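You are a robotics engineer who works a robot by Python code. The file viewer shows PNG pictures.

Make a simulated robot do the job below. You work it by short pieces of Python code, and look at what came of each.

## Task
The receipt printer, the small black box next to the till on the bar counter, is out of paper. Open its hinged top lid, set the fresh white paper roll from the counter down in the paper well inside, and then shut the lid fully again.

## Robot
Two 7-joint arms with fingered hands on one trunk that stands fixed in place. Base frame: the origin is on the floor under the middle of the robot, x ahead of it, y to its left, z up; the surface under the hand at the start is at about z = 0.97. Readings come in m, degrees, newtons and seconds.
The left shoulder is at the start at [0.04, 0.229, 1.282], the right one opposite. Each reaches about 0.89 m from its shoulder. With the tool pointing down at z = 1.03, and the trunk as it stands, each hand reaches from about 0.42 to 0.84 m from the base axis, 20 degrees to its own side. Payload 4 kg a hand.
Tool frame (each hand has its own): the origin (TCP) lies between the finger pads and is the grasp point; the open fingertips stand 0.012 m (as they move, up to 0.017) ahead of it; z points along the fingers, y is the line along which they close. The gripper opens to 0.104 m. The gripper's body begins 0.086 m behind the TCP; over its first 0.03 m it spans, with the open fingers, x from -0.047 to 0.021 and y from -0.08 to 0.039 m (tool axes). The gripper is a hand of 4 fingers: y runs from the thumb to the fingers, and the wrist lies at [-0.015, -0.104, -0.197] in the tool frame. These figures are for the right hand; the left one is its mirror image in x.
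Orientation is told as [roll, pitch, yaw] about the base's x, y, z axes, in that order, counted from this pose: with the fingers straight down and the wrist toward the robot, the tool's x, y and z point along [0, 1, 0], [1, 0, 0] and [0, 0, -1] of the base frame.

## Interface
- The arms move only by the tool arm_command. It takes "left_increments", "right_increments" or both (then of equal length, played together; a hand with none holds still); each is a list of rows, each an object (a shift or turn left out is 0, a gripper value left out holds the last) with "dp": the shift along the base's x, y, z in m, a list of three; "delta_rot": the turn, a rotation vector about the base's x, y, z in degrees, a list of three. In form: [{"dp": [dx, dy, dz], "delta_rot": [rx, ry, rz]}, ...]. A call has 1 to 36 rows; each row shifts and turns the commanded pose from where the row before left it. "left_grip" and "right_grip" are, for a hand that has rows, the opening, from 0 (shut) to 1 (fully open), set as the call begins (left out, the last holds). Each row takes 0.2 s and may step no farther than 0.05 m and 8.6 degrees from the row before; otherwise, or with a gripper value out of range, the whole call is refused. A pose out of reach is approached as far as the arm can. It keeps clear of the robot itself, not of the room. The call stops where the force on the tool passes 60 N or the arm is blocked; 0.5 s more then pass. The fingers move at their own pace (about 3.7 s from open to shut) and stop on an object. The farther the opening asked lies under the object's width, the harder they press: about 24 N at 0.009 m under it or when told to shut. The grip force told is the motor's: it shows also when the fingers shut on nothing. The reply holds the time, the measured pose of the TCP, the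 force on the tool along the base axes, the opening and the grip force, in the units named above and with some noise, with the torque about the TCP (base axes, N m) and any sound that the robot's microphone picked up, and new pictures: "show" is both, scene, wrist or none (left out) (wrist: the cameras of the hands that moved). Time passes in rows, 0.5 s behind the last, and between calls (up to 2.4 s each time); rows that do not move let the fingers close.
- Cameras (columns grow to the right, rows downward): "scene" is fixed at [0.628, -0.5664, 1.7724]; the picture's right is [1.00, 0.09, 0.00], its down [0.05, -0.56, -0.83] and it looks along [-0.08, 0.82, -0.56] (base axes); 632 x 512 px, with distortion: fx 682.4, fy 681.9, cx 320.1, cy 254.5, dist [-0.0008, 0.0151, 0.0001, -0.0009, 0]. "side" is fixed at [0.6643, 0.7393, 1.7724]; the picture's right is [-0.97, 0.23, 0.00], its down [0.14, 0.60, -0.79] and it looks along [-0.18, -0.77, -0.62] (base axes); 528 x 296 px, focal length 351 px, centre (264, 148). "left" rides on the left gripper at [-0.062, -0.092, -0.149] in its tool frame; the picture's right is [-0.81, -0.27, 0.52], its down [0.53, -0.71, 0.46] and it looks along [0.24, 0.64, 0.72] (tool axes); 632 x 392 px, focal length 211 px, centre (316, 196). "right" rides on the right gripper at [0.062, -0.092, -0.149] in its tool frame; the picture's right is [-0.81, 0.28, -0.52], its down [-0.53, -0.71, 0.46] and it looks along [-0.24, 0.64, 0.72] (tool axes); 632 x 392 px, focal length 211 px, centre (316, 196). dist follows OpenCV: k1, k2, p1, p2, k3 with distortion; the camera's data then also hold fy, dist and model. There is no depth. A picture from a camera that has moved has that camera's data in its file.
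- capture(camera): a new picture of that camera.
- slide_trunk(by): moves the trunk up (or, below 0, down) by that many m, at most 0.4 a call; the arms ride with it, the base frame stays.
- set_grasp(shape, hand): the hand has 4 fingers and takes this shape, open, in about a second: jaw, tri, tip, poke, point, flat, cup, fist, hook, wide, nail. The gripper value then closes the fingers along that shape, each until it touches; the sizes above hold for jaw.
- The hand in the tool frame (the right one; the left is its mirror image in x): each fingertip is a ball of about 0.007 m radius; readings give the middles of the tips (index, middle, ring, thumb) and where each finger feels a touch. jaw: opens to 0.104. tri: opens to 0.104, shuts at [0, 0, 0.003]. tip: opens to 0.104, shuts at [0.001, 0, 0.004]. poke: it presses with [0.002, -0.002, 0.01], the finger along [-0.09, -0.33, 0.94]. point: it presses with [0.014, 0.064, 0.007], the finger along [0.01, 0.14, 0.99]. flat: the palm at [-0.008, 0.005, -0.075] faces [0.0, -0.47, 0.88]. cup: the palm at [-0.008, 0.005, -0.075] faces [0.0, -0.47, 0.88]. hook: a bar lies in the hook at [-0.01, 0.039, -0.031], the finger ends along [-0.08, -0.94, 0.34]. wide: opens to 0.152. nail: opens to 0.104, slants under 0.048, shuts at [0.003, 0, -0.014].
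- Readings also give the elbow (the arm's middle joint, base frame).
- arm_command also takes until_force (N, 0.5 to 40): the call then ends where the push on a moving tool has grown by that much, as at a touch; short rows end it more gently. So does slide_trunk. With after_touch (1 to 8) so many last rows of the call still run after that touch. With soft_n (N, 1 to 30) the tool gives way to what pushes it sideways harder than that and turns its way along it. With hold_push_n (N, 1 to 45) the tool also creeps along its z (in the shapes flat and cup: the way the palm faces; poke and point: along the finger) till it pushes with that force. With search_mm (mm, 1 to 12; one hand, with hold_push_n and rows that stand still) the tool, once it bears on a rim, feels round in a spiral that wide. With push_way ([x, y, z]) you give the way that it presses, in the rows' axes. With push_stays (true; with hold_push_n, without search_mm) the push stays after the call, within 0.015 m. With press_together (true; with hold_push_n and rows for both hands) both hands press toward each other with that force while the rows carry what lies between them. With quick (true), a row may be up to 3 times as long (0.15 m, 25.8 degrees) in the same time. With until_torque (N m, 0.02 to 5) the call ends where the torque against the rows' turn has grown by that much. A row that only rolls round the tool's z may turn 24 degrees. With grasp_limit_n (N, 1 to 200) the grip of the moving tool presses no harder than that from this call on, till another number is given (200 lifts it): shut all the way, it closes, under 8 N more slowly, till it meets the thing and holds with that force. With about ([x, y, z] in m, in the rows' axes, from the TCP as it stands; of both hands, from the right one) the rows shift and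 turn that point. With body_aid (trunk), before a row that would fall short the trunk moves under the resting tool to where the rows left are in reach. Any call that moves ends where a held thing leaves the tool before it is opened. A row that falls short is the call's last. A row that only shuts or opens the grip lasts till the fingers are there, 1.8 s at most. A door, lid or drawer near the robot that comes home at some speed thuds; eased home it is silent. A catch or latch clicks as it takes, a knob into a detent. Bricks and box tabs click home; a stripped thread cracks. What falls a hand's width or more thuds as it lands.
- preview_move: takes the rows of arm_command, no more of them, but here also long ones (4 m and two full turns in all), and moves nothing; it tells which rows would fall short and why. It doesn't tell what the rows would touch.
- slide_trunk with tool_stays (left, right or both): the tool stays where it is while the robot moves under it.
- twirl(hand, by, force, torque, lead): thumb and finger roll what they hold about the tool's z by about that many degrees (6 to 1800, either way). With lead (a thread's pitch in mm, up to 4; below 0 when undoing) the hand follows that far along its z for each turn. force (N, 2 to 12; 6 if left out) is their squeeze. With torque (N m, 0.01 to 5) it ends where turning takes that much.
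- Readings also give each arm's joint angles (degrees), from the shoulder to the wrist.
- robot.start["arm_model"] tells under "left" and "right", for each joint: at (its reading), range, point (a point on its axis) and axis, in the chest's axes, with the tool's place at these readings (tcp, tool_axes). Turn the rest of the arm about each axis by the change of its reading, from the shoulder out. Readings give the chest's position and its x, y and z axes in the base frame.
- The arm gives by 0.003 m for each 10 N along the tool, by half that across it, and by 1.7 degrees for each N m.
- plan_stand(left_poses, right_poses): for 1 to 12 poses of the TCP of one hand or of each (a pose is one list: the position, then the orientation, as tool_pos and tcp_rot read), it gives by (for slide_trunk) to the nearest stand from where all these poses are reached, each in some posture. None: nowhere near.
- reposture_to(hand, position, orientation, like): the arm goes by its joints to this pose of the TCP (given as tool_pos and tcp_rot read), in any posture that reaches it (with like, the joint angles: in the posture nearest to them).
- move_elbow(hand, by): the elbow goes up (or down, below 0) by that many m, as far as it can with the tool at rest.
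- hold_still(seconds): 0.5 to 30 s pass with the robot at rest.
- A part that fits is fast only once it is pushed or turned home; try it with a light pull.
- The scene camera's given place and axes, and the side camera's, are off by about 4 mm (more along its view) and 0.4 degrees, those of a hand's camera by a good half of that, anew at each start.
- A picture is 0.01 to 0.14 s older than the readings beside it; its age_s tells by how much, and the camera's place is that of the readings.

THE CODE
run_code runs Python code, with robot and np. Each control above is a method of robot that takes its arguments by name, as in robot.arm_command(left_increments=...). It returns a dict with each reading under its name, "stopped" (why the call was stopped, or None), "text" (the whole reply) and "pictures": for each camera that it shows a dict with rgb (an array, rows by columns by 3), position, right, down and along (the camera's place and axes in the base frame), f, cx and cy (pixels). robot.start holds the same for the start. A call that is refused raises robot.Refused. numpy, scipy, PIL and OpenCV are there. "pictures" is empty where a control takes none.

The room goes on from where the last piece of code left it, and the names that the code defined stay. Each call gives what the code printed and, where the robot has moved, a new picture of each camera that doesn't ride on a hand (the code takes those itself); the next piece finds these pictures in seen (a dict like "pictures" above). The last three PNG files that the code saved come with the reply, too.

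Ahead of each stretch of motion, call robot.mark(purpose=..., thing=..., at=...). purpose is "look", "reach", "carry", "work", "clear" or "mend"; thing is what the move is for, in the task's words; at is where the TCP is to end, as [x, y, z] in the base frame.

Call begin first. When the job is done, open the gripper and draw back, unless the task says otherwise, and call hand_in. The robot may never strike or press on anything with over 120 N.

Request:
begin()

```text
The code runs in /workdir/runs/start0.
time_s: 0.0
left_tool_pos: [0.4787, 0.213, 1.4717]
left_tcp_rot: [0.1, 0.0, 0.1]
left_force: [-0.8, 0.3, -0.1]
left_wrist_torque: [0.0, 0.03, 0.04]
left_finger_gap: 0.1037
left_finger_force: 0.0
left_shape: jaw
left_fingertips: [[-0.0058, 0.0579, 0.0031], [0.01, 0.0589, 0.0044], [0.0279, 0.0597, 0.0], [0.0, -0.059, 0.0016]]
left_joint angles: [129.1, 42.2, -71.7, 92.4, 91.8, -109.2, 50.7]
left_elbow: [0.2482, 0.439, 1.4623]
right_tool_pos: [0.4761, -0.1099, 1.4451]
right_tcp_rot: [-0.1, 0.0, -0.1]
right_force: [0.5, -0.1, 0.1]
right_wrist_torque: [-0.02, -0.01, 0.03]
right_finger_gap: 0.1038
right_finger_force: 0.1
right_shape: jaw
right_fingertips: [[0.0061, 0.0585, 0.003], [-0.0105, 0.0588, 0.0033], [-0.028, 0.0585, 0.0006], [-0.0004, -0.0591, 0.002]]
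right_joint angles: [149.7, 31.9, -103.8, 95.4, -71.9, 86.7, -119.3]
right_elbow: [0.2021, -0.3846, 1.5415]
trunk travel left (down, up): [-0.487, 0.02]
chest position: [0.0191, 0.0011, 1.2822]
chest axes: [[0.9999, -0.0002, -0.0135], [0.0002, 1.0, 0.0], [0.0135, 0.0, 0.9999]]
at 0 s; pictures: scene, side
```

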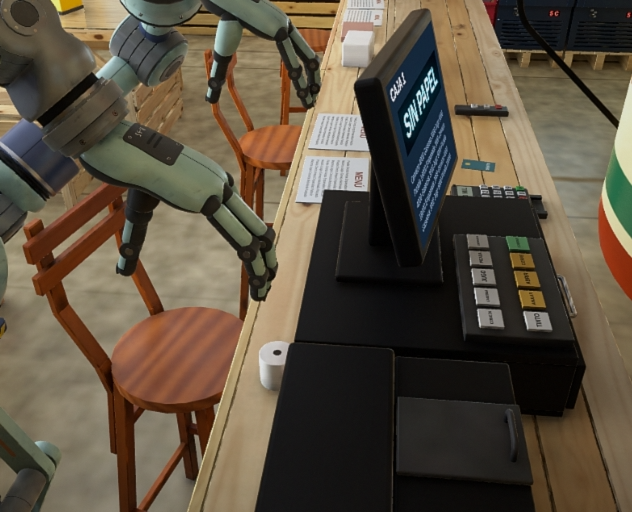

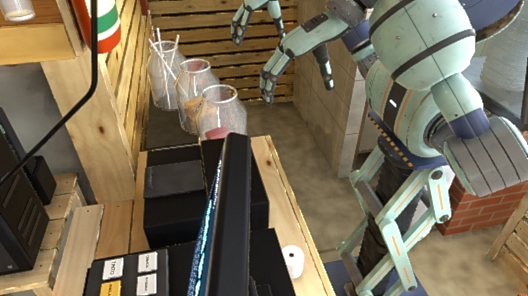

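```python
from PIL import Image
import cv2, json
print(robot.start.keys())
P={}
for c in ['scene','side','left','right']:
    r=robot.capture(camera=c)
    p=r['pictures'][c]; P[c]=p
    print(c,{k:v for k,v in p.items() if k!='rgb'})
def sv(p,name,s=2,box=None):
    im=Image.fromarray(p['rgb'] if isinstance(p,dict) else p)
    if box: im=im.crop(box)
    im=im.resize((int(im.width*s),int(im.height*s)),Image.LANCZOS); im.save(name)
sv(P['scene'],'scene.png');sv(P['left'],'left.png');sv(P['right'],'right.png')
print(json.dumps(robot.start['arm_model']))
```

```text
dict_keys(['stopped', 'text', 'time_s', 'left_tool_pos', 'left_tcp_rot', 'left_force', 'left_wrist_torque', 'left_finger_gap', 'left_finger_force', 'left_shape', 'left_fingertips', 'left_joint angles', 'left_elbow', 'right_tool_pos', 'right_tcp_rot', 'right_force', 'right_wrist_torque', 'right_finger_gap', 'right_finger_force', 'right_shape', 'right_fingertips', 'right_joint angles', 'right_elbow', 'trunk travel left (down, up)', 'chest position', 'chest axes', 'pictures', 'arm_model'])
scene {'position': array([ 0.628 , -0.5664,  1.7724]), 'right': array([0.9955, 0.0945, 0.    ]), 'down': array([ 0.0532, -0.5603, -0.8266]), 'along': array([-0.0781,  0.8229, -0.5628]), 'f': 682.4, 'cx': 320.1, 'cy': 254.5, 'fy': 681.9, 'dist': array([-0.0008,  0.0151,  0.0001, -0.0009,  0.    ]), 'model': 'radial', 'age_s': 0.015}
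side {'position': array([0.6643, 0.7393, 1.7724]), 'right': array([-0.9734,  0.2291,  0.    ]), 'down': array([ 0.141 ,  0.5992, -0.7881]), 'along': array([-0.1806, -0.7671, -0.6156]), 'f': 351.1, 'cx': 264.0, 'cy': 148.0, 'age_s': 0.027}
left {'position': array([0.385 , 0.1523, 1.6215]), 'right': array([-0.274 , -0.8105, -0.5177]), 'down': array([-0.7147,  0.5318, -0.4542]), 'along': array([ 0.6435,  0.2455, -0.725 ]), 'f': 210.6, 'cx': 316.0, 'cy': 196.0, 'age_s': 0.048}
right {'position': array([ 0.3824, -0.0511,  1.5945]), 'right': array([ 0.2735, -0.8105,  0.5181]), 'down': array([-0.7145, -0.5317, -0.4546]), 'along': array([ 0.6438, -0.2458, -0.7246]), 'f': 210.6, 'cx': 316.0, 'cy': 196.0, 'age_s': 0.04}
{"left": {"at": [129.12, 42.21, -71.74, 92.43, 91.82, -109.21, 50.73], "range": [[-66.0, 170.0], [-23.0, 147.0], [-147.0, 147.0], [2.0, 144.0], [-164.0, 164.0], [-115.0, 115.0], [-172.0, 172.0]], "point": [[0.0227, 0.1579, 0.0007], [0.0227, 0.2289, 0.0007], [0.0814, 0.2983, 0.0498], [0.2272, 0.439, 0.1841], [0.2715, 0.3847, 0.2629], [0.3282, 0.2278, 0.3978], [0.3625, 0.2279, 0.3548]], "axis": [[0.0, -1.0, 0.0], [-0.6414, 0.0, 0.7672], [-0.5682, -0.6719, -0.4751], [0.7706, -0.232, -0.5936], [-0.2643, 0.7312, -0.6289], [-0.6041, -0.6338, -0.483], [-0.623, -0.0023, 0.7822]], "slides": [false, false, false, false, false, false, false], "tcp": [0.438, 0.2133, 0.2034], "tool_axes": [[-0.0024, 1.0, 0.0011], [0.9996, 0.0023, 0.0268], [0.0268, 0.0012, -0.9996]]}, "right": {"at": [149.66, 31.93, -103.78, 95.45, -71.85, 86.69, -119.28], "range": [[-66.0, 170.0], [-23.0, 147.0], [-147.0, 147.0], [2.0, 144.0], [-164.0, 164.0], [-115.0, 115.0], [-172.0, 172.0]], "point": [[0.0227, -0.1579, 0.0007], [0.0227, -0.2289, 0.0007], [0.066, -0.2836, 0.077], [0.181, -0.386, 0.265], [0.2373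, -0.3118, 0.3143], [0.3271, -0.125, 0.3696], [0.3614, -0.1251, 0.3266]], "axis": [[0.0, -1.0, 0.0], [0.8698, 0.0, -0.4934], [0.4188, -0.5288, 0.7382], [-0.7826, 0.2021, 0.5888], [0.4188, 0.8708, 0.2577], [-0.6815, 0.4889, -0.5446], [0.6234, -0.0021, -0.7819]], "slides": [false, false, false, false, false, false, false], "tcp": [0.4369, -0.1104, 0.1753], "tool_axes": [[0.0012, 1.0, -0.0018], [0.9996, -0.0011, 0.0273], [0.0273, -0.0018, -0.9996]]}}
at 0 s; pictures: scene.png, left.png, right.png
```

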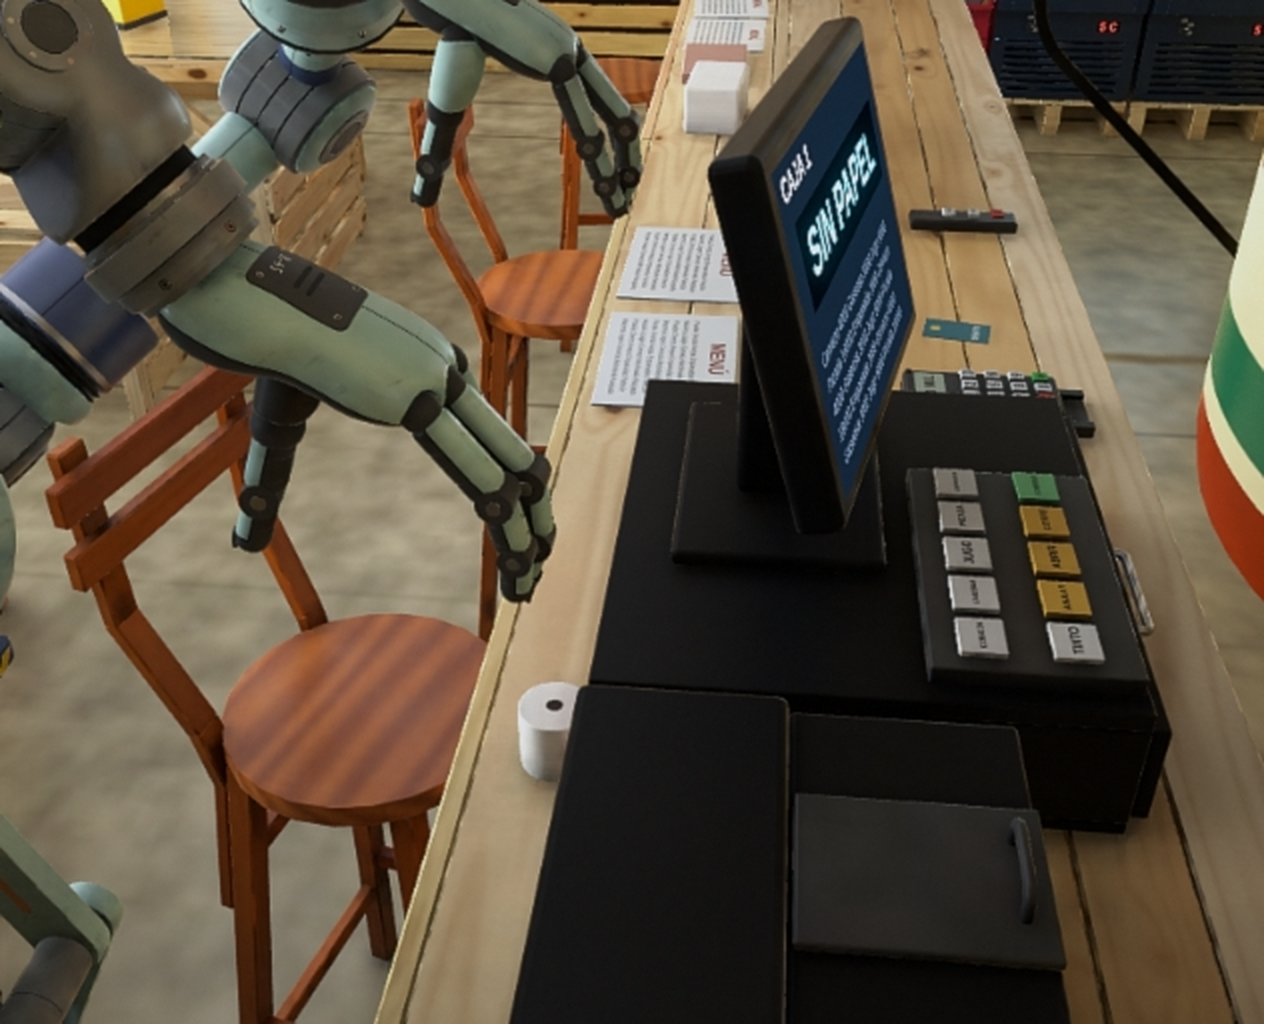

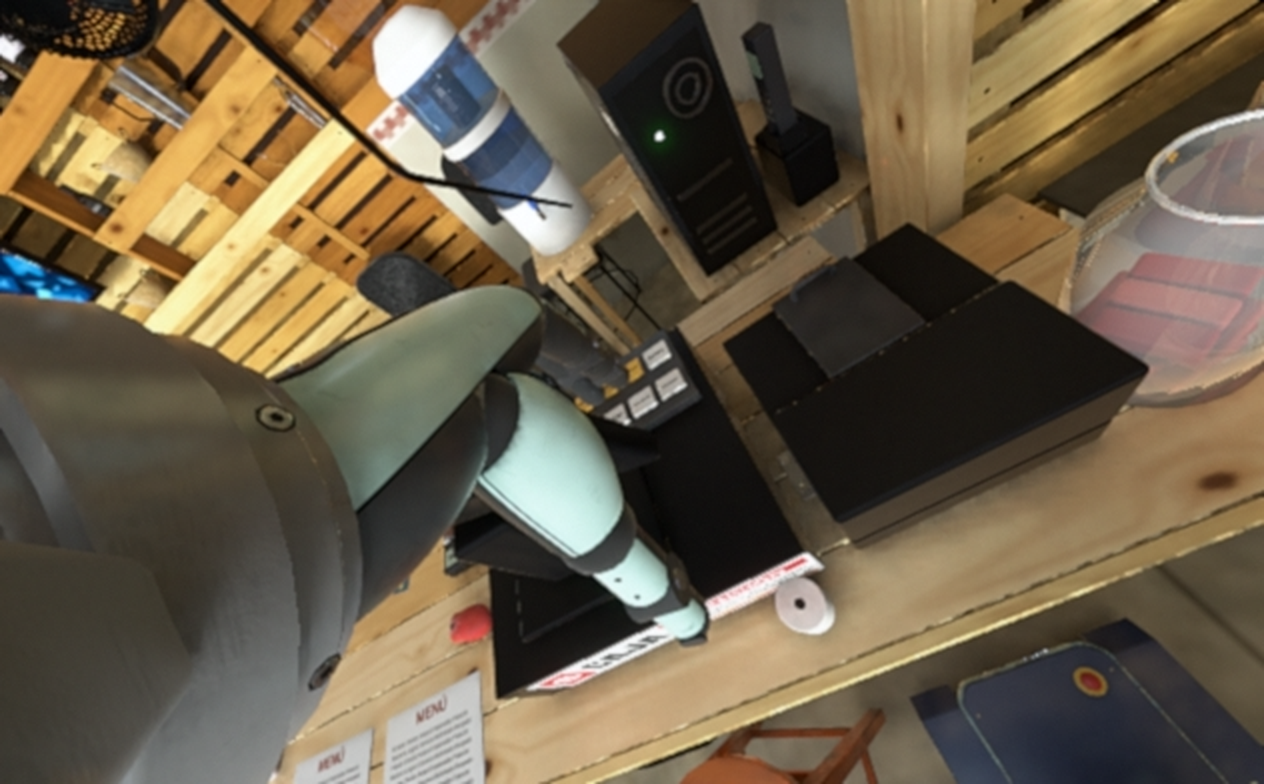

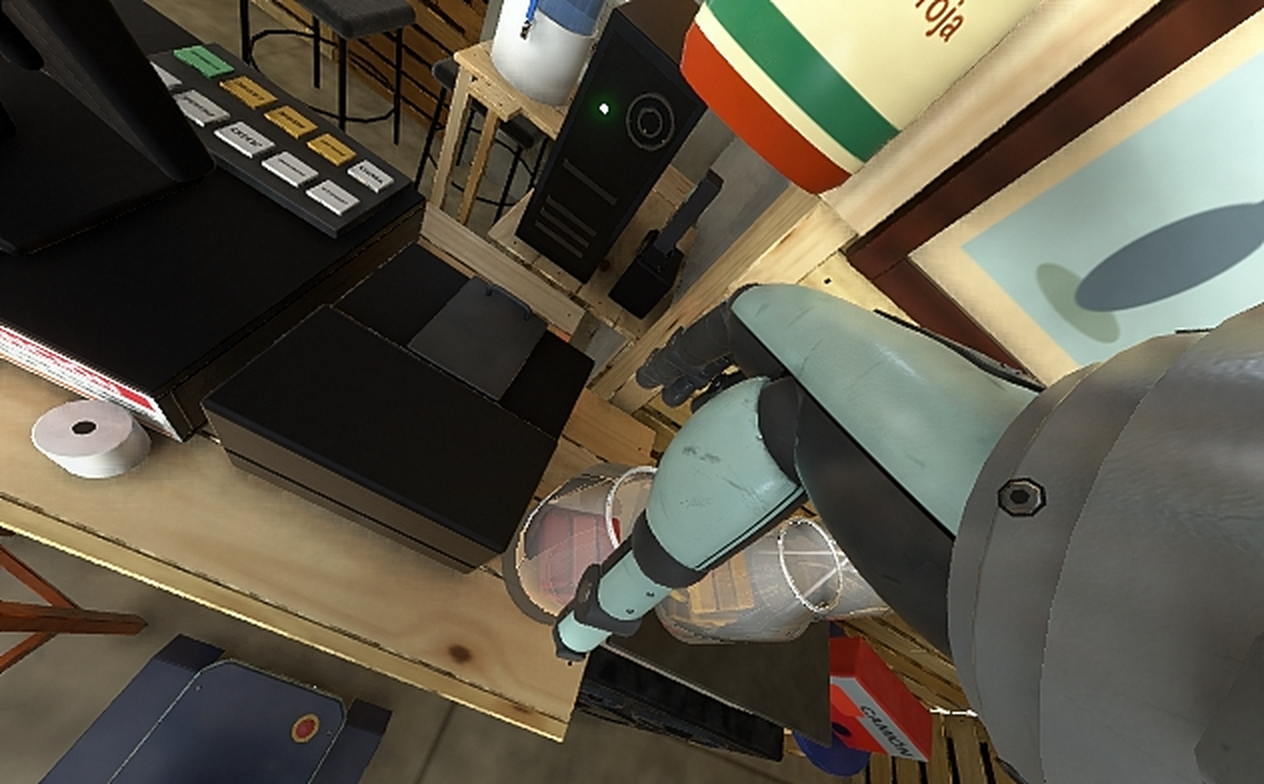

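```python
def cap(c,n=6):
    ps=[robot.capture(camera=c)['pictures'][c] for i in range(n)]
    p=dict(ps[-1]); p['rgb']=np.mean([q['rgb'].astype(float) for q in ps],0)
    for k in ['position','right','down','along']: p[k]=np.mean([q[k] for q in ps],0)
    return p
from PIL import ImageDraw
def zoom(p,name,box,s=4,g=0.55,grid=20,marks=None):
    a=(np.clip(p['rgb']/255.,0,1)**g*255).astype(np.uint8)
    im=Image.fromarray(a).crop(box); im=im.resize((int(im.width*s),int(im.height*s)),Image.BICUBIC)
    d=ImageDraw.Draw(im)
    if grid:
        for x in range((box[0]//grid+1)*grid,box[2],grid):
            X=(x+.5-box[0])*s; d.line([(X,0),(X,8)],fill=(255,255,0)); d.text((X+2,8),str(x),fill=(255,255,0))
            for y in range((box[1]//grid+1)*grid,box[3],grid):
                Y=(y+.5-box[1])*s; d.point([(X,Y),(X+1,Y),(X,Y+1),(X-1,Y),(X,Y-1)],fill=(0,255,255))
        for y in range((box[1]//grid+1)*grid,box[3],grid):
            Y=(y+.5-box[1])*s; d.line([(0,Y),(8,Y)],fill=(255,255,0)); d.text((10,Y-5),str(y),fill=(255,255,0))
    if marks is not None:
        for m in marks:
            m=np.atleast_2d(m)
            uv=[tuple((np.array(proj(p,q))+.5-np.array(box[:2]))*s) for q in m]
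            if len(uv)==1: X,Y=uv[0]; d.ellipse([X-3,Y-3,X+3,Y+3],outline=(255,0,0))
            else: d.line(uv,fill=(255,0,0))
    im.save(name)
def KD(p):
    return np.array([[p['f'],0,p['cx']],[0,p.get('fy',p['f']),p['cy']],[0,0,1.]]),np.array(p.get('dist',np.zeros(5)),float)
def proj(p,X):
    d=np.array(X,float)-p['position']; c=np.array([d@p['right'],d@p['down'],d@p['along']])
    K,D=KD(p); return cv2.projectPoints(c.reshape(1,3),np.zeros(3),np.zeros(3),K,D)[0].ravel()
def ray(p,uv):
    K,D=KD(p); x,y=cv2.undistortPoints(np.array(uv,float).reshape(1,1,2),K,D).ravel()
    d=x*p['right']+y*p['down']+p['along']; return np.array(p['position']),d/np.linalg.norm(d)
def onz(p,uv,z):
    o,d=ray(p,uv); return o+d*(z-o[2])/d[2]
def tri(*obs):
    A=np.zeros((3,3));b=np.zeros(3);R=[ray(p,uv) for p,uv in obs]
    for o,d in R:
        M=np.eye(3)-np.outer(d,d);A+=M;b+=M@o
    X=np.linalg.solve(A,b)
    return X.round(4),[round(float(np.linalg.norm(np.cross(X-o,d))),4) for o,d in R]
np.set_printoptions(precision=4,suppress=True)
P={c:cap(c) for c in ['scene','side','left','right']}
zoom(P['scene'],'a.png',(240,320,600,512),s=4)
zoom(P['right'],'b.png',(0,100,320,310),s=4.5)
zoom(P['side'],'c.png',(120,110,340,296),s=6)
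```

```text
at 0 s; pictures: a.png, b.png, c.png
```

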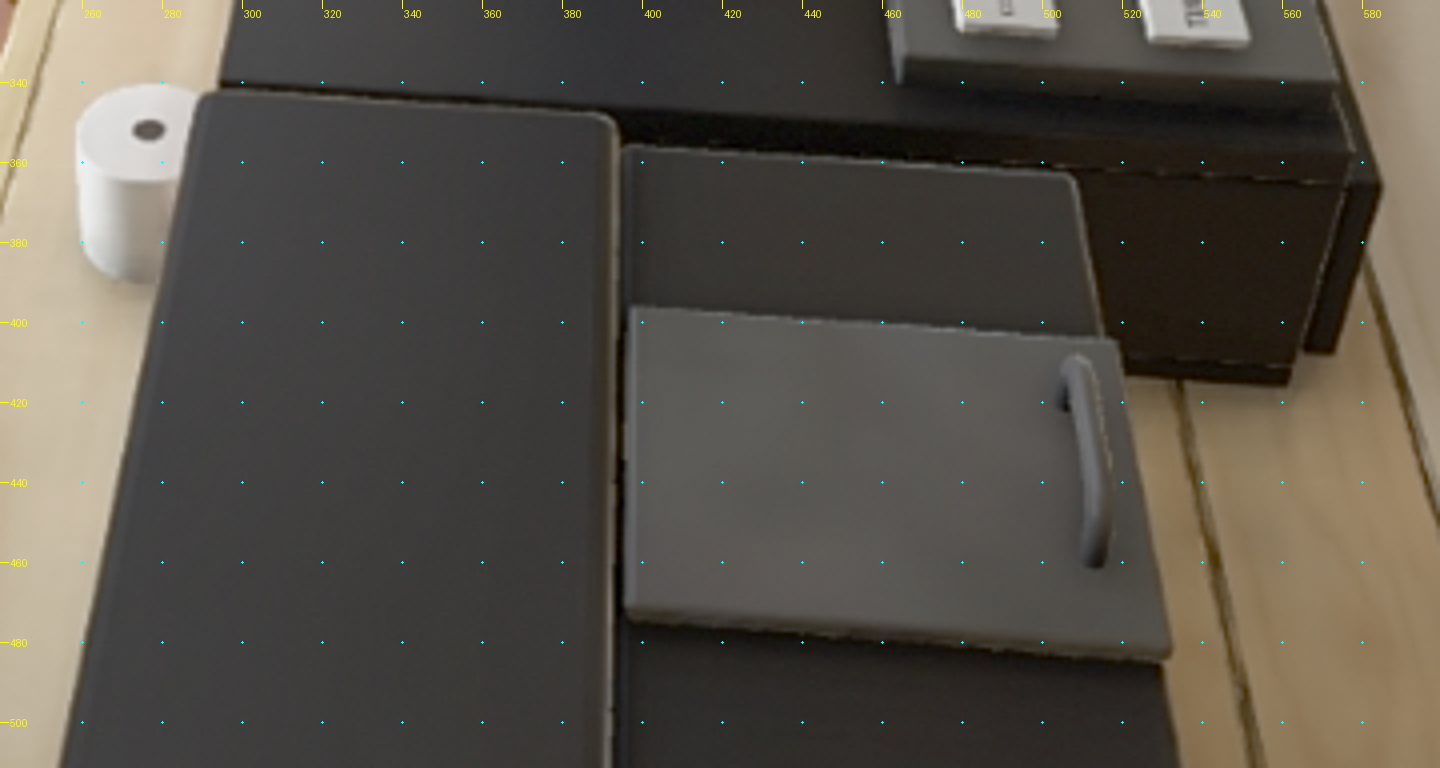

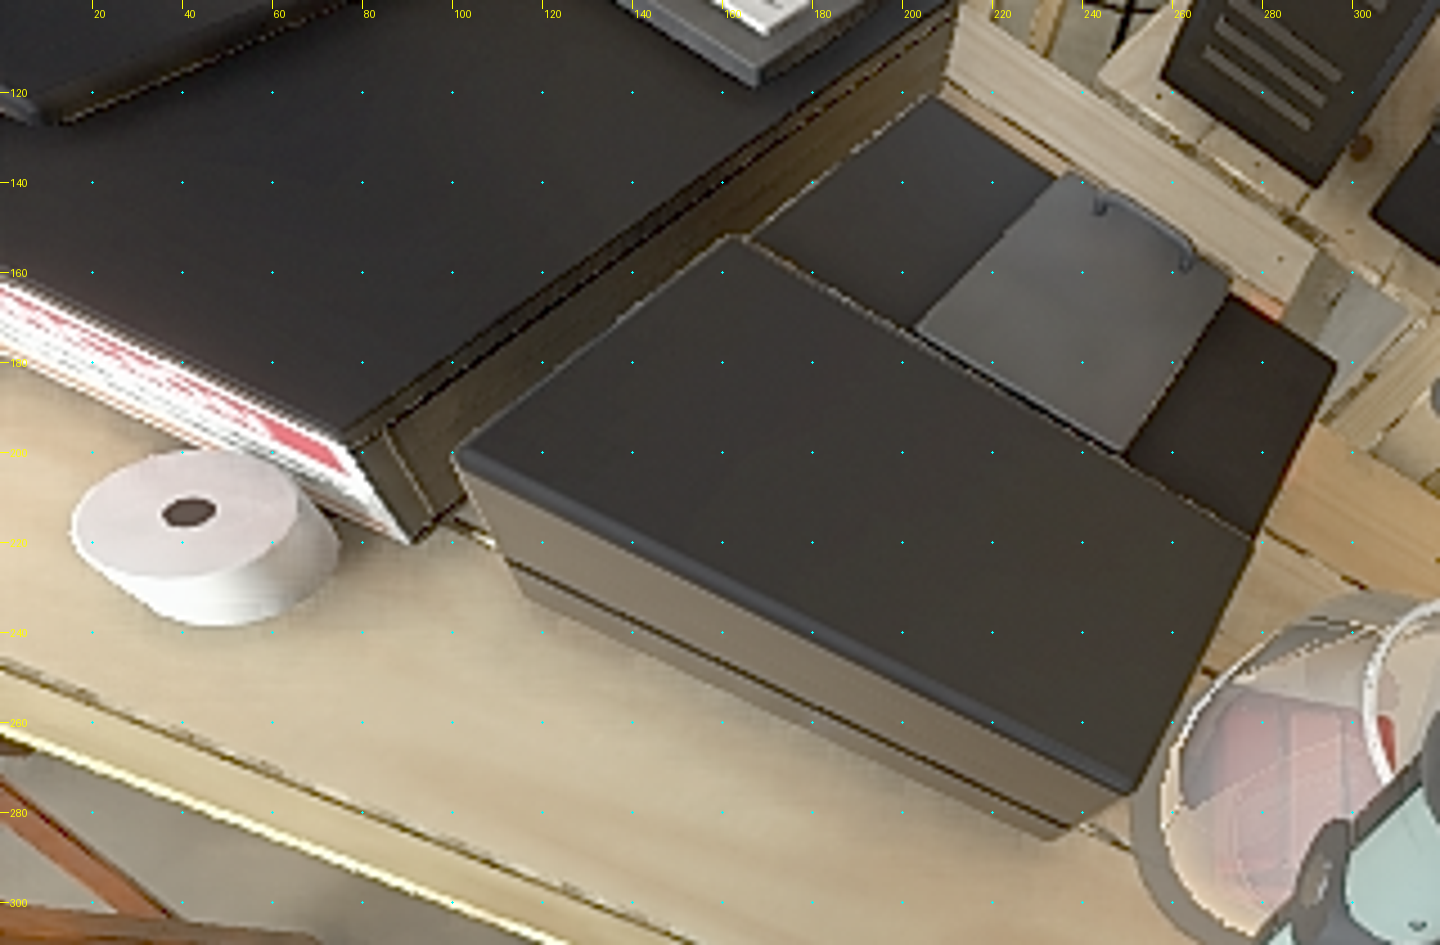

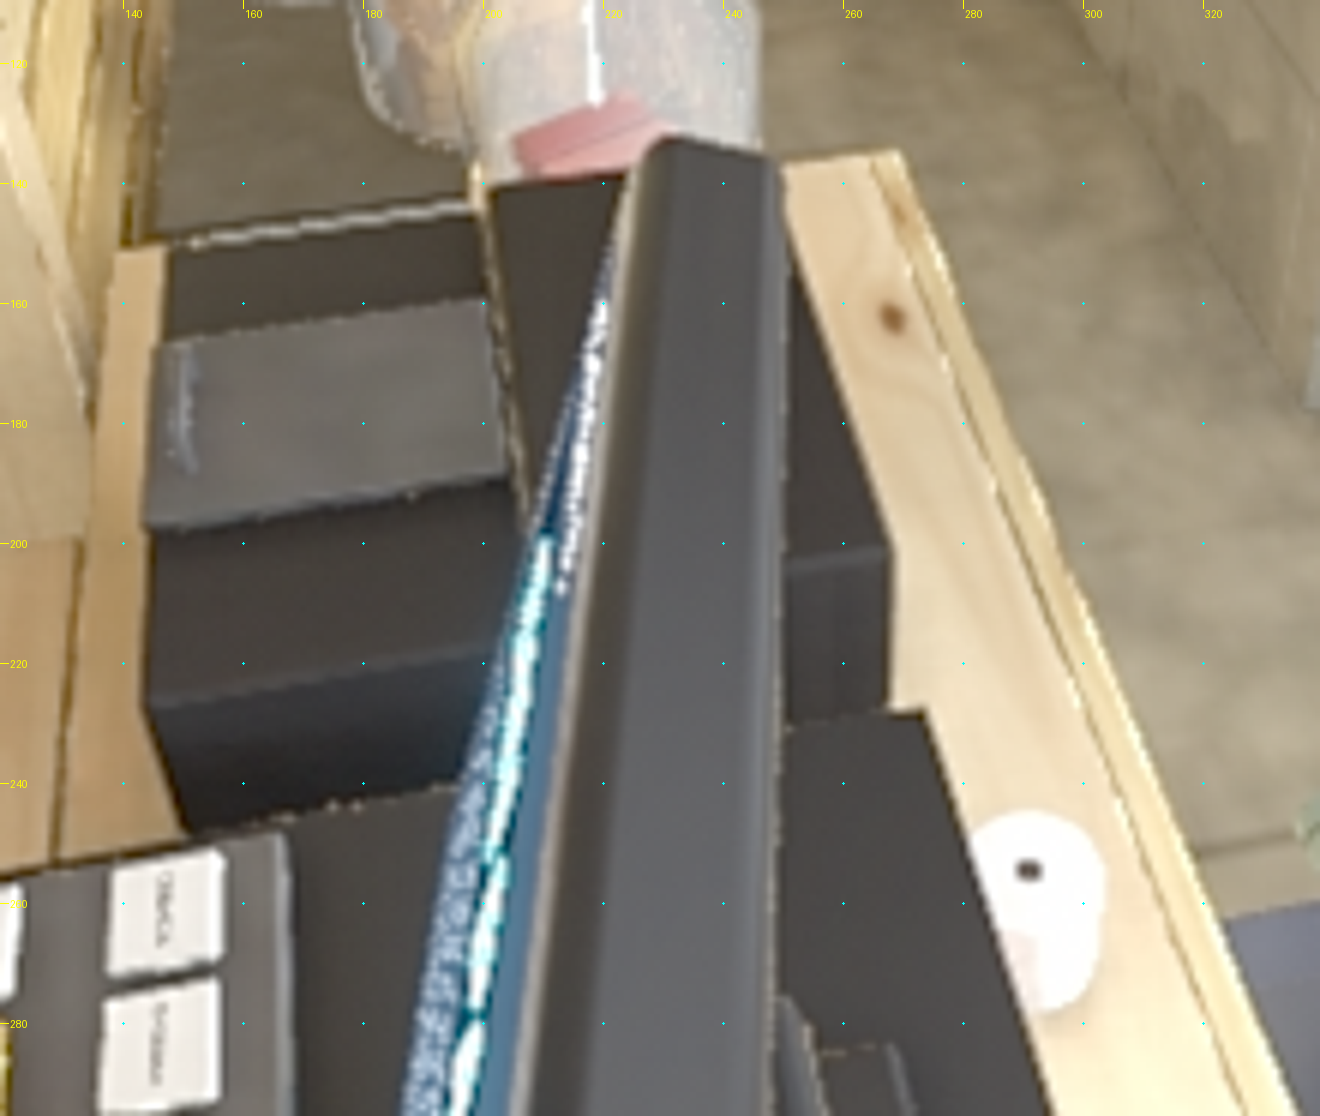

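```python
S,D,L,R=P['scene'],P['side'],P['left'],P['right']
def px(box,s): return lambda X,Y:(box[0]+X/s-.5,box[1]+Y/s-.5)
a=px((240,320),4);b=px((0,100),4.5);c=px((120,110),6)
print('roll top',tri((S,a(149,130)),(R,b(189,512)),(D,c(1029,870)),(L,(800/2-.5,603/2-.5))))
print('lid near left',tri((S,a(630,305)),(R,b(917,329)),(D,c(510,472))))
print('lid far left',tri((S,a(1118,340)),(R,b(1070,171)),(D,c(146,526))))
print('lid near right',tri((S,a(625,608)),(R,b(1121,450)),(D,c(480,296))))
print('lid far right',tri((S,a(1172,650)),(R,b(1232,277)),(D,c(156,345))))
print('hump near left',tri((S,a(199,92)),(R,b(456,452)),(D,c(890,548))))
print('hump far left',tri((S,a(614,116)),(R,b(735,234))))
print('body far left',tri((S,a(1075,175)),(R,b(931,96)),(D,c(146,708))))
print('hump far right',tri((R,b(1254,542)),(D,c(488,188))))
print('body far right',tri((R,b(1337,365)),(D,c(166,250))))
print('knot',tri((R,(459/2-.5,653/2-.5)),(D,c(893,319)),(L,(1217/2-.5,481/2-.5))))
zoom(S,'a.png',(480,395,545,490),s=10,grid=10)
zoom(R,'b.png',(225,130,285,175),s=16,grid=10)
zoom(L,'c.png',(350,100,590,330),s=5,grid=10)
```

```text
roll top (array([0.4773, 0.2478, 1.0257]), [0.0055, 0.0062, 0.0041, 0.002])
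lid near left (array([0.666 , 0.0674, 1.1272]), [0.0029, 0.0028, 0.002])
lid far left (array([0.8191, 0.066 , 1.1281]), [0.0039, 0.0037, 0.0028])
lid near right (array([ 0.6663, -0.0523,  1.1283]), [0.0025, 0.0038, 0.0027])
lid far right (array([ 0.8183, -0.0514,  1.1288]), [0.0039, 0.0045, 0.0031])
hump near left (array([0.5144, 0.154 , 1.131 ]), [0.004, 0.0058, 0.0034])
hump far left (array([0.663 , 0.1636, 1.1197]), [0.0009, 0.0009])
body far left (array([0.8186, 0.1552, 1.116 ]), [0.0045, 0.0043, 0.0029])
hump far right (array([ 0.6553, -0.1365,  1.1325]), [0.0001, 0.0001])
body far right (array([ 0.8147, -0.1367,  1.1201]), [0.0014, 0.0014])
knot (array([ 0.4318, -0.1737,  0.9701]), [0.0034, 0.002, 0.0019])
at 0 s; pictures: a.png, b.png, c.png
```

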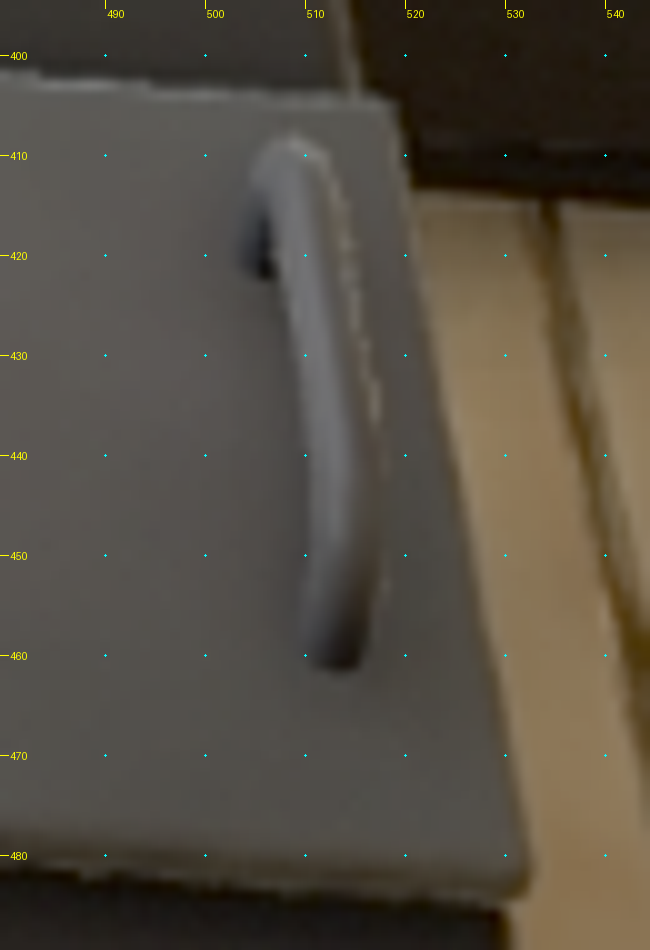

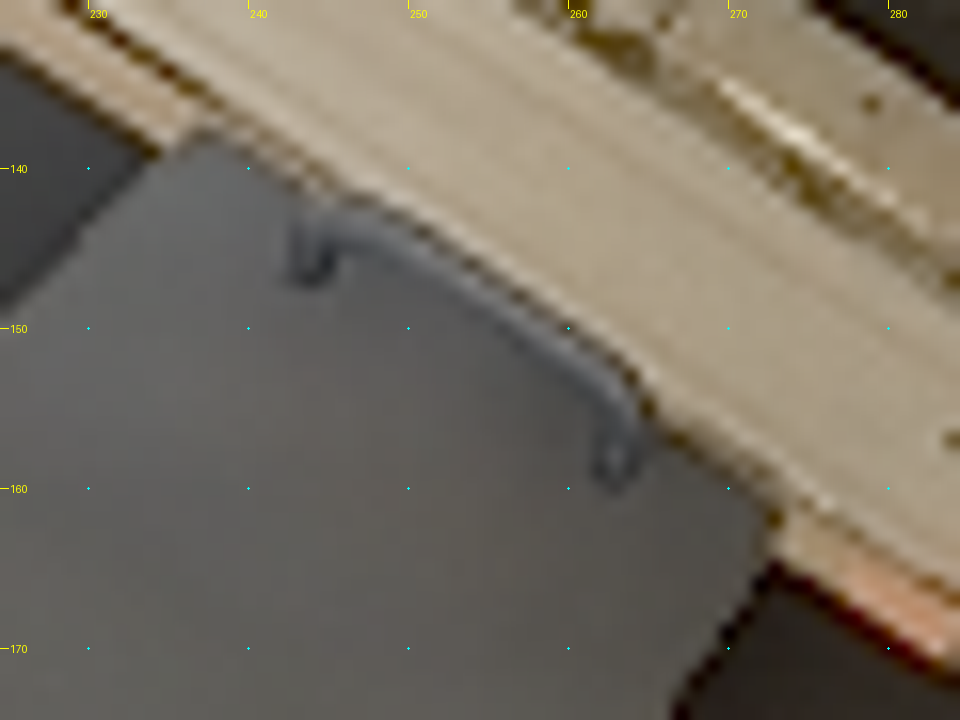

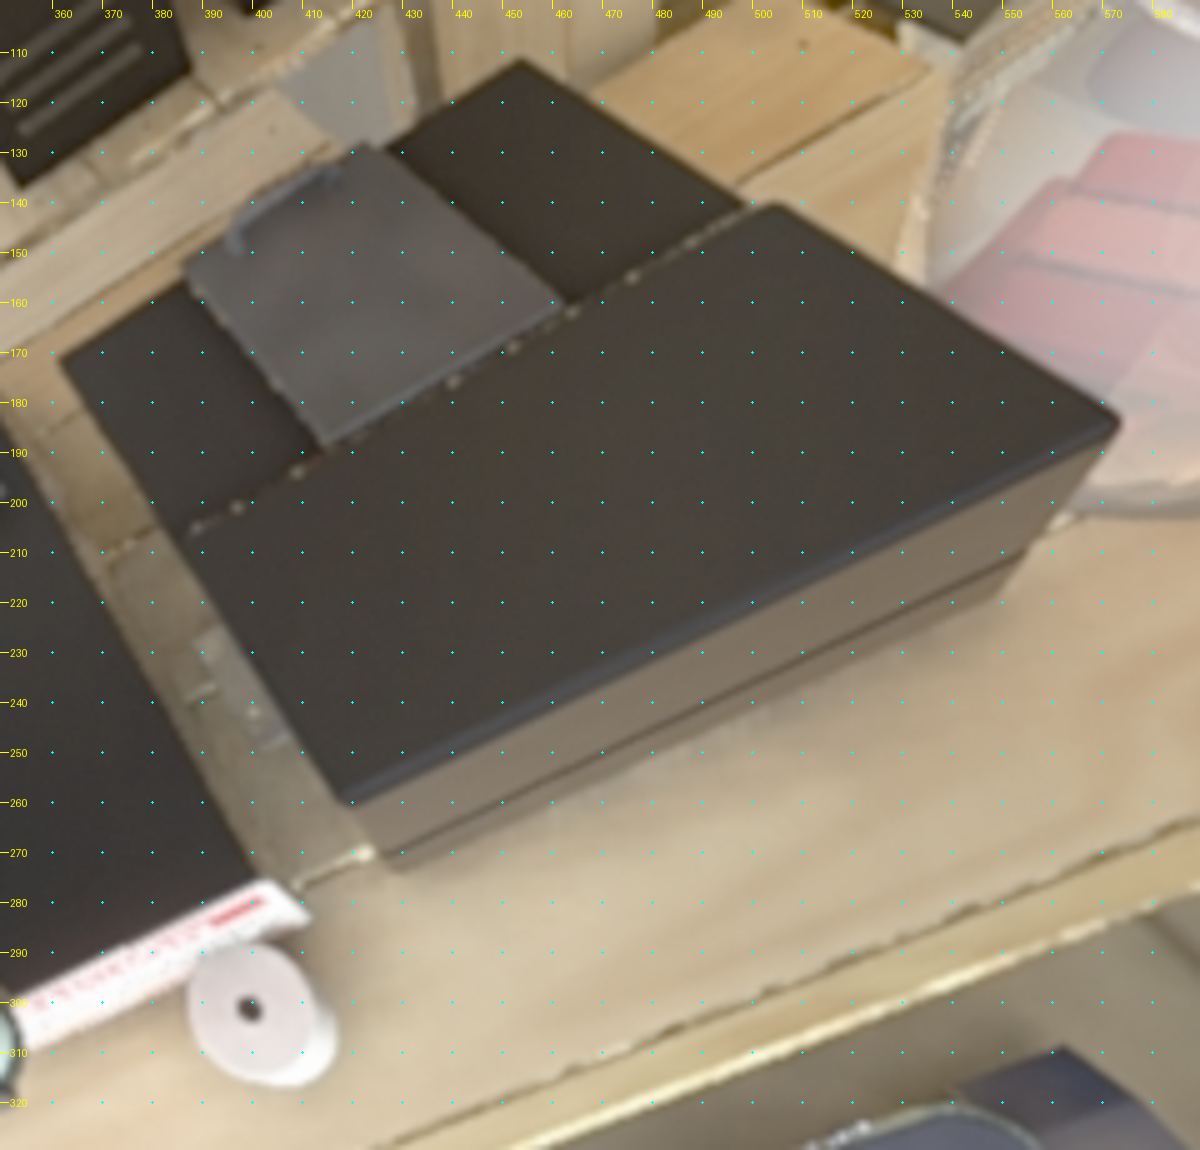

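```python
from scipy.spatial.transform import Rotation as Rot
R0=np.array([[0,1,0],[1,0,0],[0,0,-1.]]).T
def rpy2R(r): return Rot.from_euler('xyz',r,degrees=True).as_matrix()@R0
def R2rpy(M): return Rot.from_matrix(M@R0.T).as_euler('xyz',degrees=True)
st=robot.start
def tips(r,h): return np.array(r[h+'_tool_pos'])+np.array(r[h+'_fingertips'])@rpy2R(r[h+'_tcp_rot']).T
T=list(tips(st,'left'))+list(tips(st,'right'))
zoom(S,'a.png',(100,60,340,320),s=4.5,grid=10,marks=T)
zoom(D,'b.png',(215,0,350,120),s=8,grid=10,marks=T)
sv(seen['side'] if 'seen' in globals() and seen else st['pictures']['side'],'c.png',s=2.5)
for t in T: print(t,proj(S,t),proj(D,t))
```

```text
[0.5366 0.2073 1.4686] [305.1067  97.8056] [265.3709  92.7137]
[0.5376 0.2231 1.4673] [307.3792  94.0073] [266.9445  97.8045]
[0.5384 0.241  1.4717] [309.5531  85.2611] [269.0213 100.7592]
[0.4197 0.2129 1.4701] [209.7715  91.4656] [329.0598  86.1686]
[ 0.5346 -0.1039  1.4421] [261.4966 265.1171] [237.0967  42.2108]
[ 0.5349 -0.1205  1.4418] [258.4974 276.9871] [235.8759  39.9044]
[ 0.5346 -0.138   1.4445] [254.2096 287.0762] [234.8044  36.3675]
[ 0.417  -0.1102  1.4431] [122.5765 260.8472] [282.0042  36.9448]
at 0 s; pictures: a.png, b.png, c.png
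```

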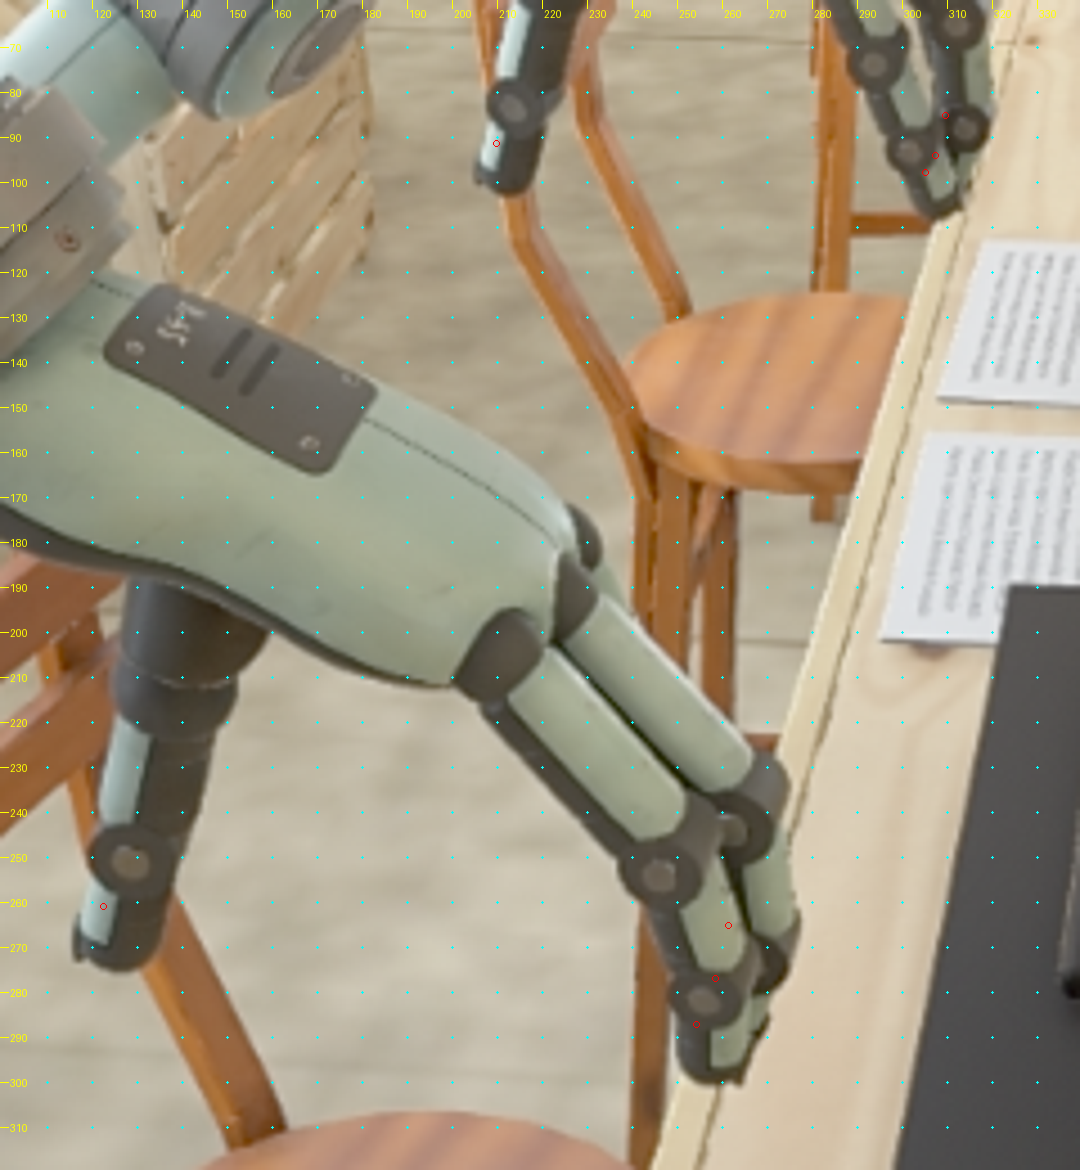

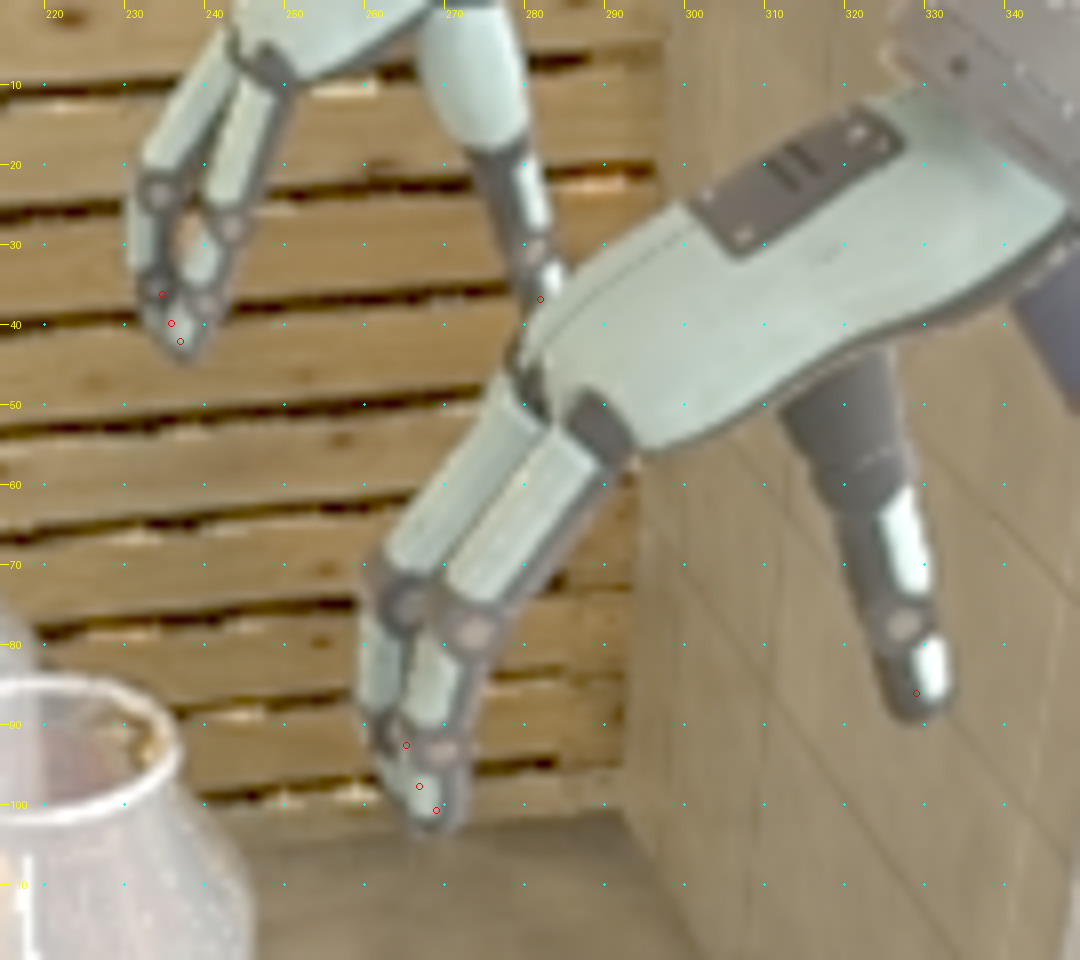

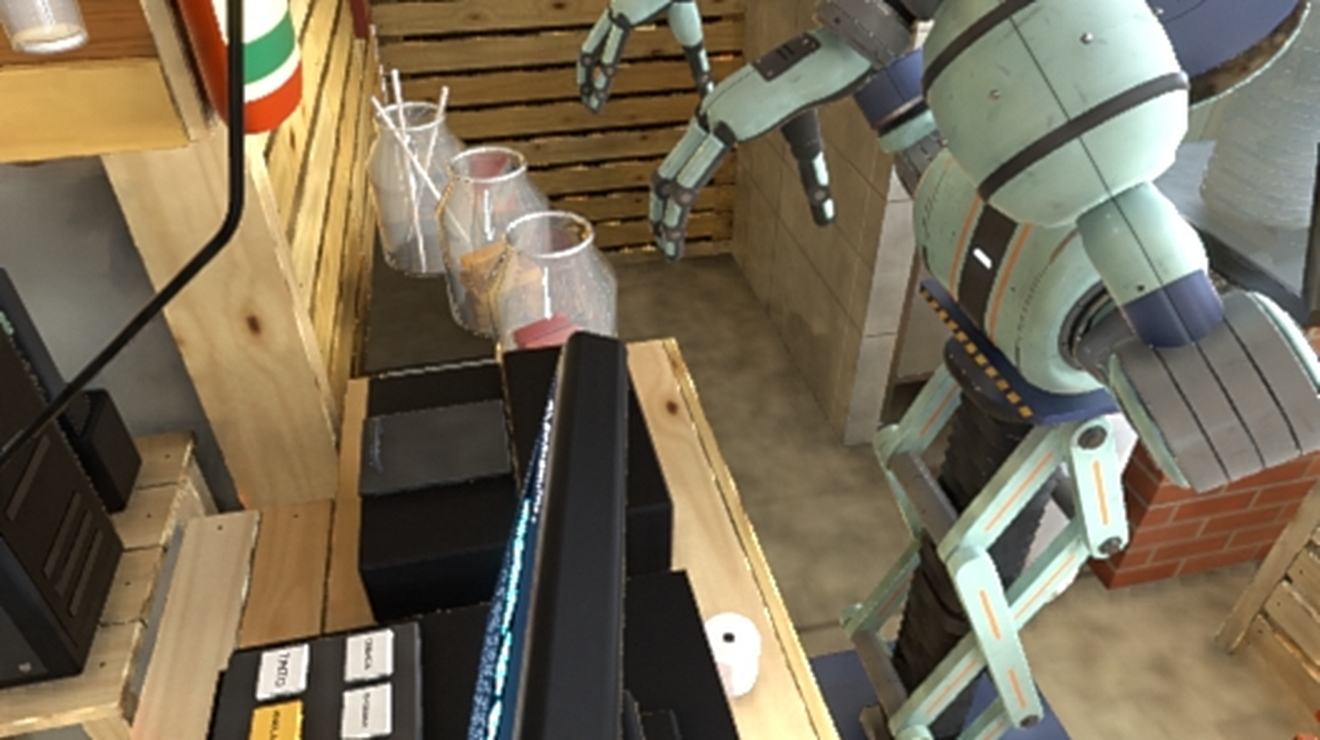

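```python
from scipy.optimize import least_squares
l=px((350,100),5); sf=px((100,60),4.5); df=px((215,0),8)
obs={
'roll':dict(S=a(149,130),R=b(189,512),D=c(1029,870),L=l(250,1009)),
'lid_nl':dict(S=a(630,305),R=b(917,329),D=c(510,472),L=l(326,443)),
'lid_fl':dict(S=a(1118,340),R=b(1070,171),D=c(146,524),L=l(181,263)),
'lid_nr':dict(S=a(625,608),R=b(1121,450),D=c(480,296),L=l(564,299)),
'lid_fr':dict(S=a(1172,648),R=b(1232,277),D=c(156,345),L=l(372,140)),
'hump_nl':dict(S=a(199,92),R=b(454,454),D=c(890,550),L=l(340,803)),
'hump_nr':dict(R=b(1134,792),L=l(1122,420)),
'hump_fl':dict(S=a(614,114),R=b(735,233)),
'hump_fr':dict(R=b(1254,542),D=c(488,188),L=l(776,200)),
'body_fl':dict(S=a(1075,174),R=b(931,95),D=c(144,708),L=l(57,358)),
'body_fr':dict(R=b(1338,365),D=c(166,250),L=l(520,56)),
'knot':dict(R=(459/2-.5,653/2-.5),D=c(893,319),L=(1217/2-.5,481/2-.5)),
'foot_l':dict(S=(505.8,419.8),R=(244,146.3),L=l(234,246)),
'foot_r':dict(S=(512.8,458.8),R=(263,159),L=l(333,175)),
'till_nr':dict(S=a(219,82),R=b(352,447),D=c(924,709),L=l(266,880)),
'till_nr_bot':dict(R=b(413,543),L=l(311,918)),
'pr_nr_bot':dict(R=b(1052,840),L=l(998,597)),
'pr_nl_bot':dict(R=b(526,597),L=l(398,872)),
}
anch=[(T[3],dict(S=sf(503,170),D=df(907,695))),(T[7],dict(S=sf(118,935))),(T[6],dict(S=sf(712,1050))),(T[0],dict(S=sf(936,193))),(T[2],dict(D=df(438,808))),(T[4],dict(D=df(186,345)))]
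cams=dict(S=S,D=D,L=L,R=R)
def adj(p,v):
    q=dict(p);M=Rot.from_rotvec(v[3:]).as_matrix()
    q['position']=p['position']+v[:3]
    for k in ['right','down','along']: q[k]=M@p[k]
    return q
names=list(obs)
X0=np.array([tri(*[(cams[k],v) for k,v in obs[n].items()])[0] for n in names])
def res(x):
    C={k:adj(cams[k],x[6*i:6*i+6]) for i,k in enumerate(cams)};X=x[24:].reshape(-1,3);r=[]
    for i,k in enumerate(cams):
        s=1 if k in 'SD' else .6
        r+=list(x[6*i:6*i+3]/(.0035*s))+list(x[6*i+3:6*i+6]/(np.radians(.3)*s))
    for n,p in zip(names,X):
        for k,v in obs[n].items(): r+=list((proj(C[k],p)-v)/.6)
    for p,o in anch:
        for k,v in o.items(): r+=list((proj(C[k],p)-v)/(2.5 if k=='S' else 1.2))
    return np.array(r)
sol=least_squares(res,np.r_[np.zeros(24),X0.ravel()],loss='soft_l1',x_scale=.01)
ADJ={k:sol.x[6*i:6*i+6] for i,k in enumerate(cams)}
for k,v in ADJ.items(): print(k,v[:3],np.degrees(v[3:]))
W=dict(zip(names,sol.x[24:].reshape(-1,3)))
for n in names: print(n,W[n])
print(np.sqrt(np.mean(sol.fun**2)))
S2,D2,L2,R2=[adj(cams[k],ADJ[k]) for k in 'SDLR']
xh=(W['foot_l'][0]+W['foot_r'][0])/2
def onx(p,uv,x):
    o,d=ray(p,uv); return o+d*(x-o[0])/d[0]
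def ony(p,uv,y):
    o,d=ray(p,uv); return o+d*(y-o[1])/d[1]
print('bar',onx(S2,(512.5,430),xh),onx(S2,(508.7,411),xh),onx(R2,(255,147.5),xh),onx(R2,(248,143.7),xh),onx(R2,(262,152.5),xh))
print('roll edge',onz(S2,a(76,135),W['roll'][2]),[np.linalg.norm(onz(R2,b(*u),W['roll'][2])-W['roll']) for u in [(71,525),(297,500),(200,450),(170,577)]])
```

```text
S [0.0005 0.0035 0.0019] [0.1142 0.1815 0.2244]
D [0.0006 0.0045 0.0023] [-0.0137  0.195   0.03  ]
L [-0.0011 -0.0019  0.0004] [-0.0232 -0.0263 -0.1975]
R [ 0.002  -0.0002 -0.0027] [-0.024 -0.053 -0.14 ]
roll [0.4757 0.248  1.0284]
lid_nl [0.6639 0.069  1.1303]
lid_fl [0.8169 0.0673 1.1311]
lid_nr [ 0.6637 -0.0506  1.1316]
lid_fr [ 0.8159 -0.0496  1.1312]
hump_nl [0.5124 0.156  1.1327]
hump_nr [ 0.513  -0.1392  1.1274]
hump_fl [0.6574 0.1559 1.1341]
hump_fr [ 0.6547 -0.1372  1.1321]
body_fl [0.8169 0.1566 1.1188]
body_fr [ 0.8152 -0.1376  1.1188]
knot [ 0.4309 -0.1739  0.9716]
foot_l [0.7975 0.038  1.1341]
foot_r [ 0.7977 -0.0226  1.1354]
till_nr [0.5111 0.2035 1.0894]
till_nr_bot [0.5092 0.2039 0.9821]
pr_nr_bot [ 0.5111 -0.138   0.9704]
pr_nl_bot [0.5112 0.1539 0.9751]
0.7582986447144665
bar [0.7976 0.0036 1.1541] [0.7976 0.0355 1.1519] [0.7976 0.0105 1.1564] [0.7976 0.0308 1.1536] [ 0.7976 -0.0114  1.1553]
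roll edge [0.4474 0.2416 1.0284] [np.float64(0.030152374118427125), np.float64(0.028639754256046056), np.float64(0.028889398914532828), np.float64(0.028162760184929306)]
at 0 s; pictures: none, as the robot has not moved
```

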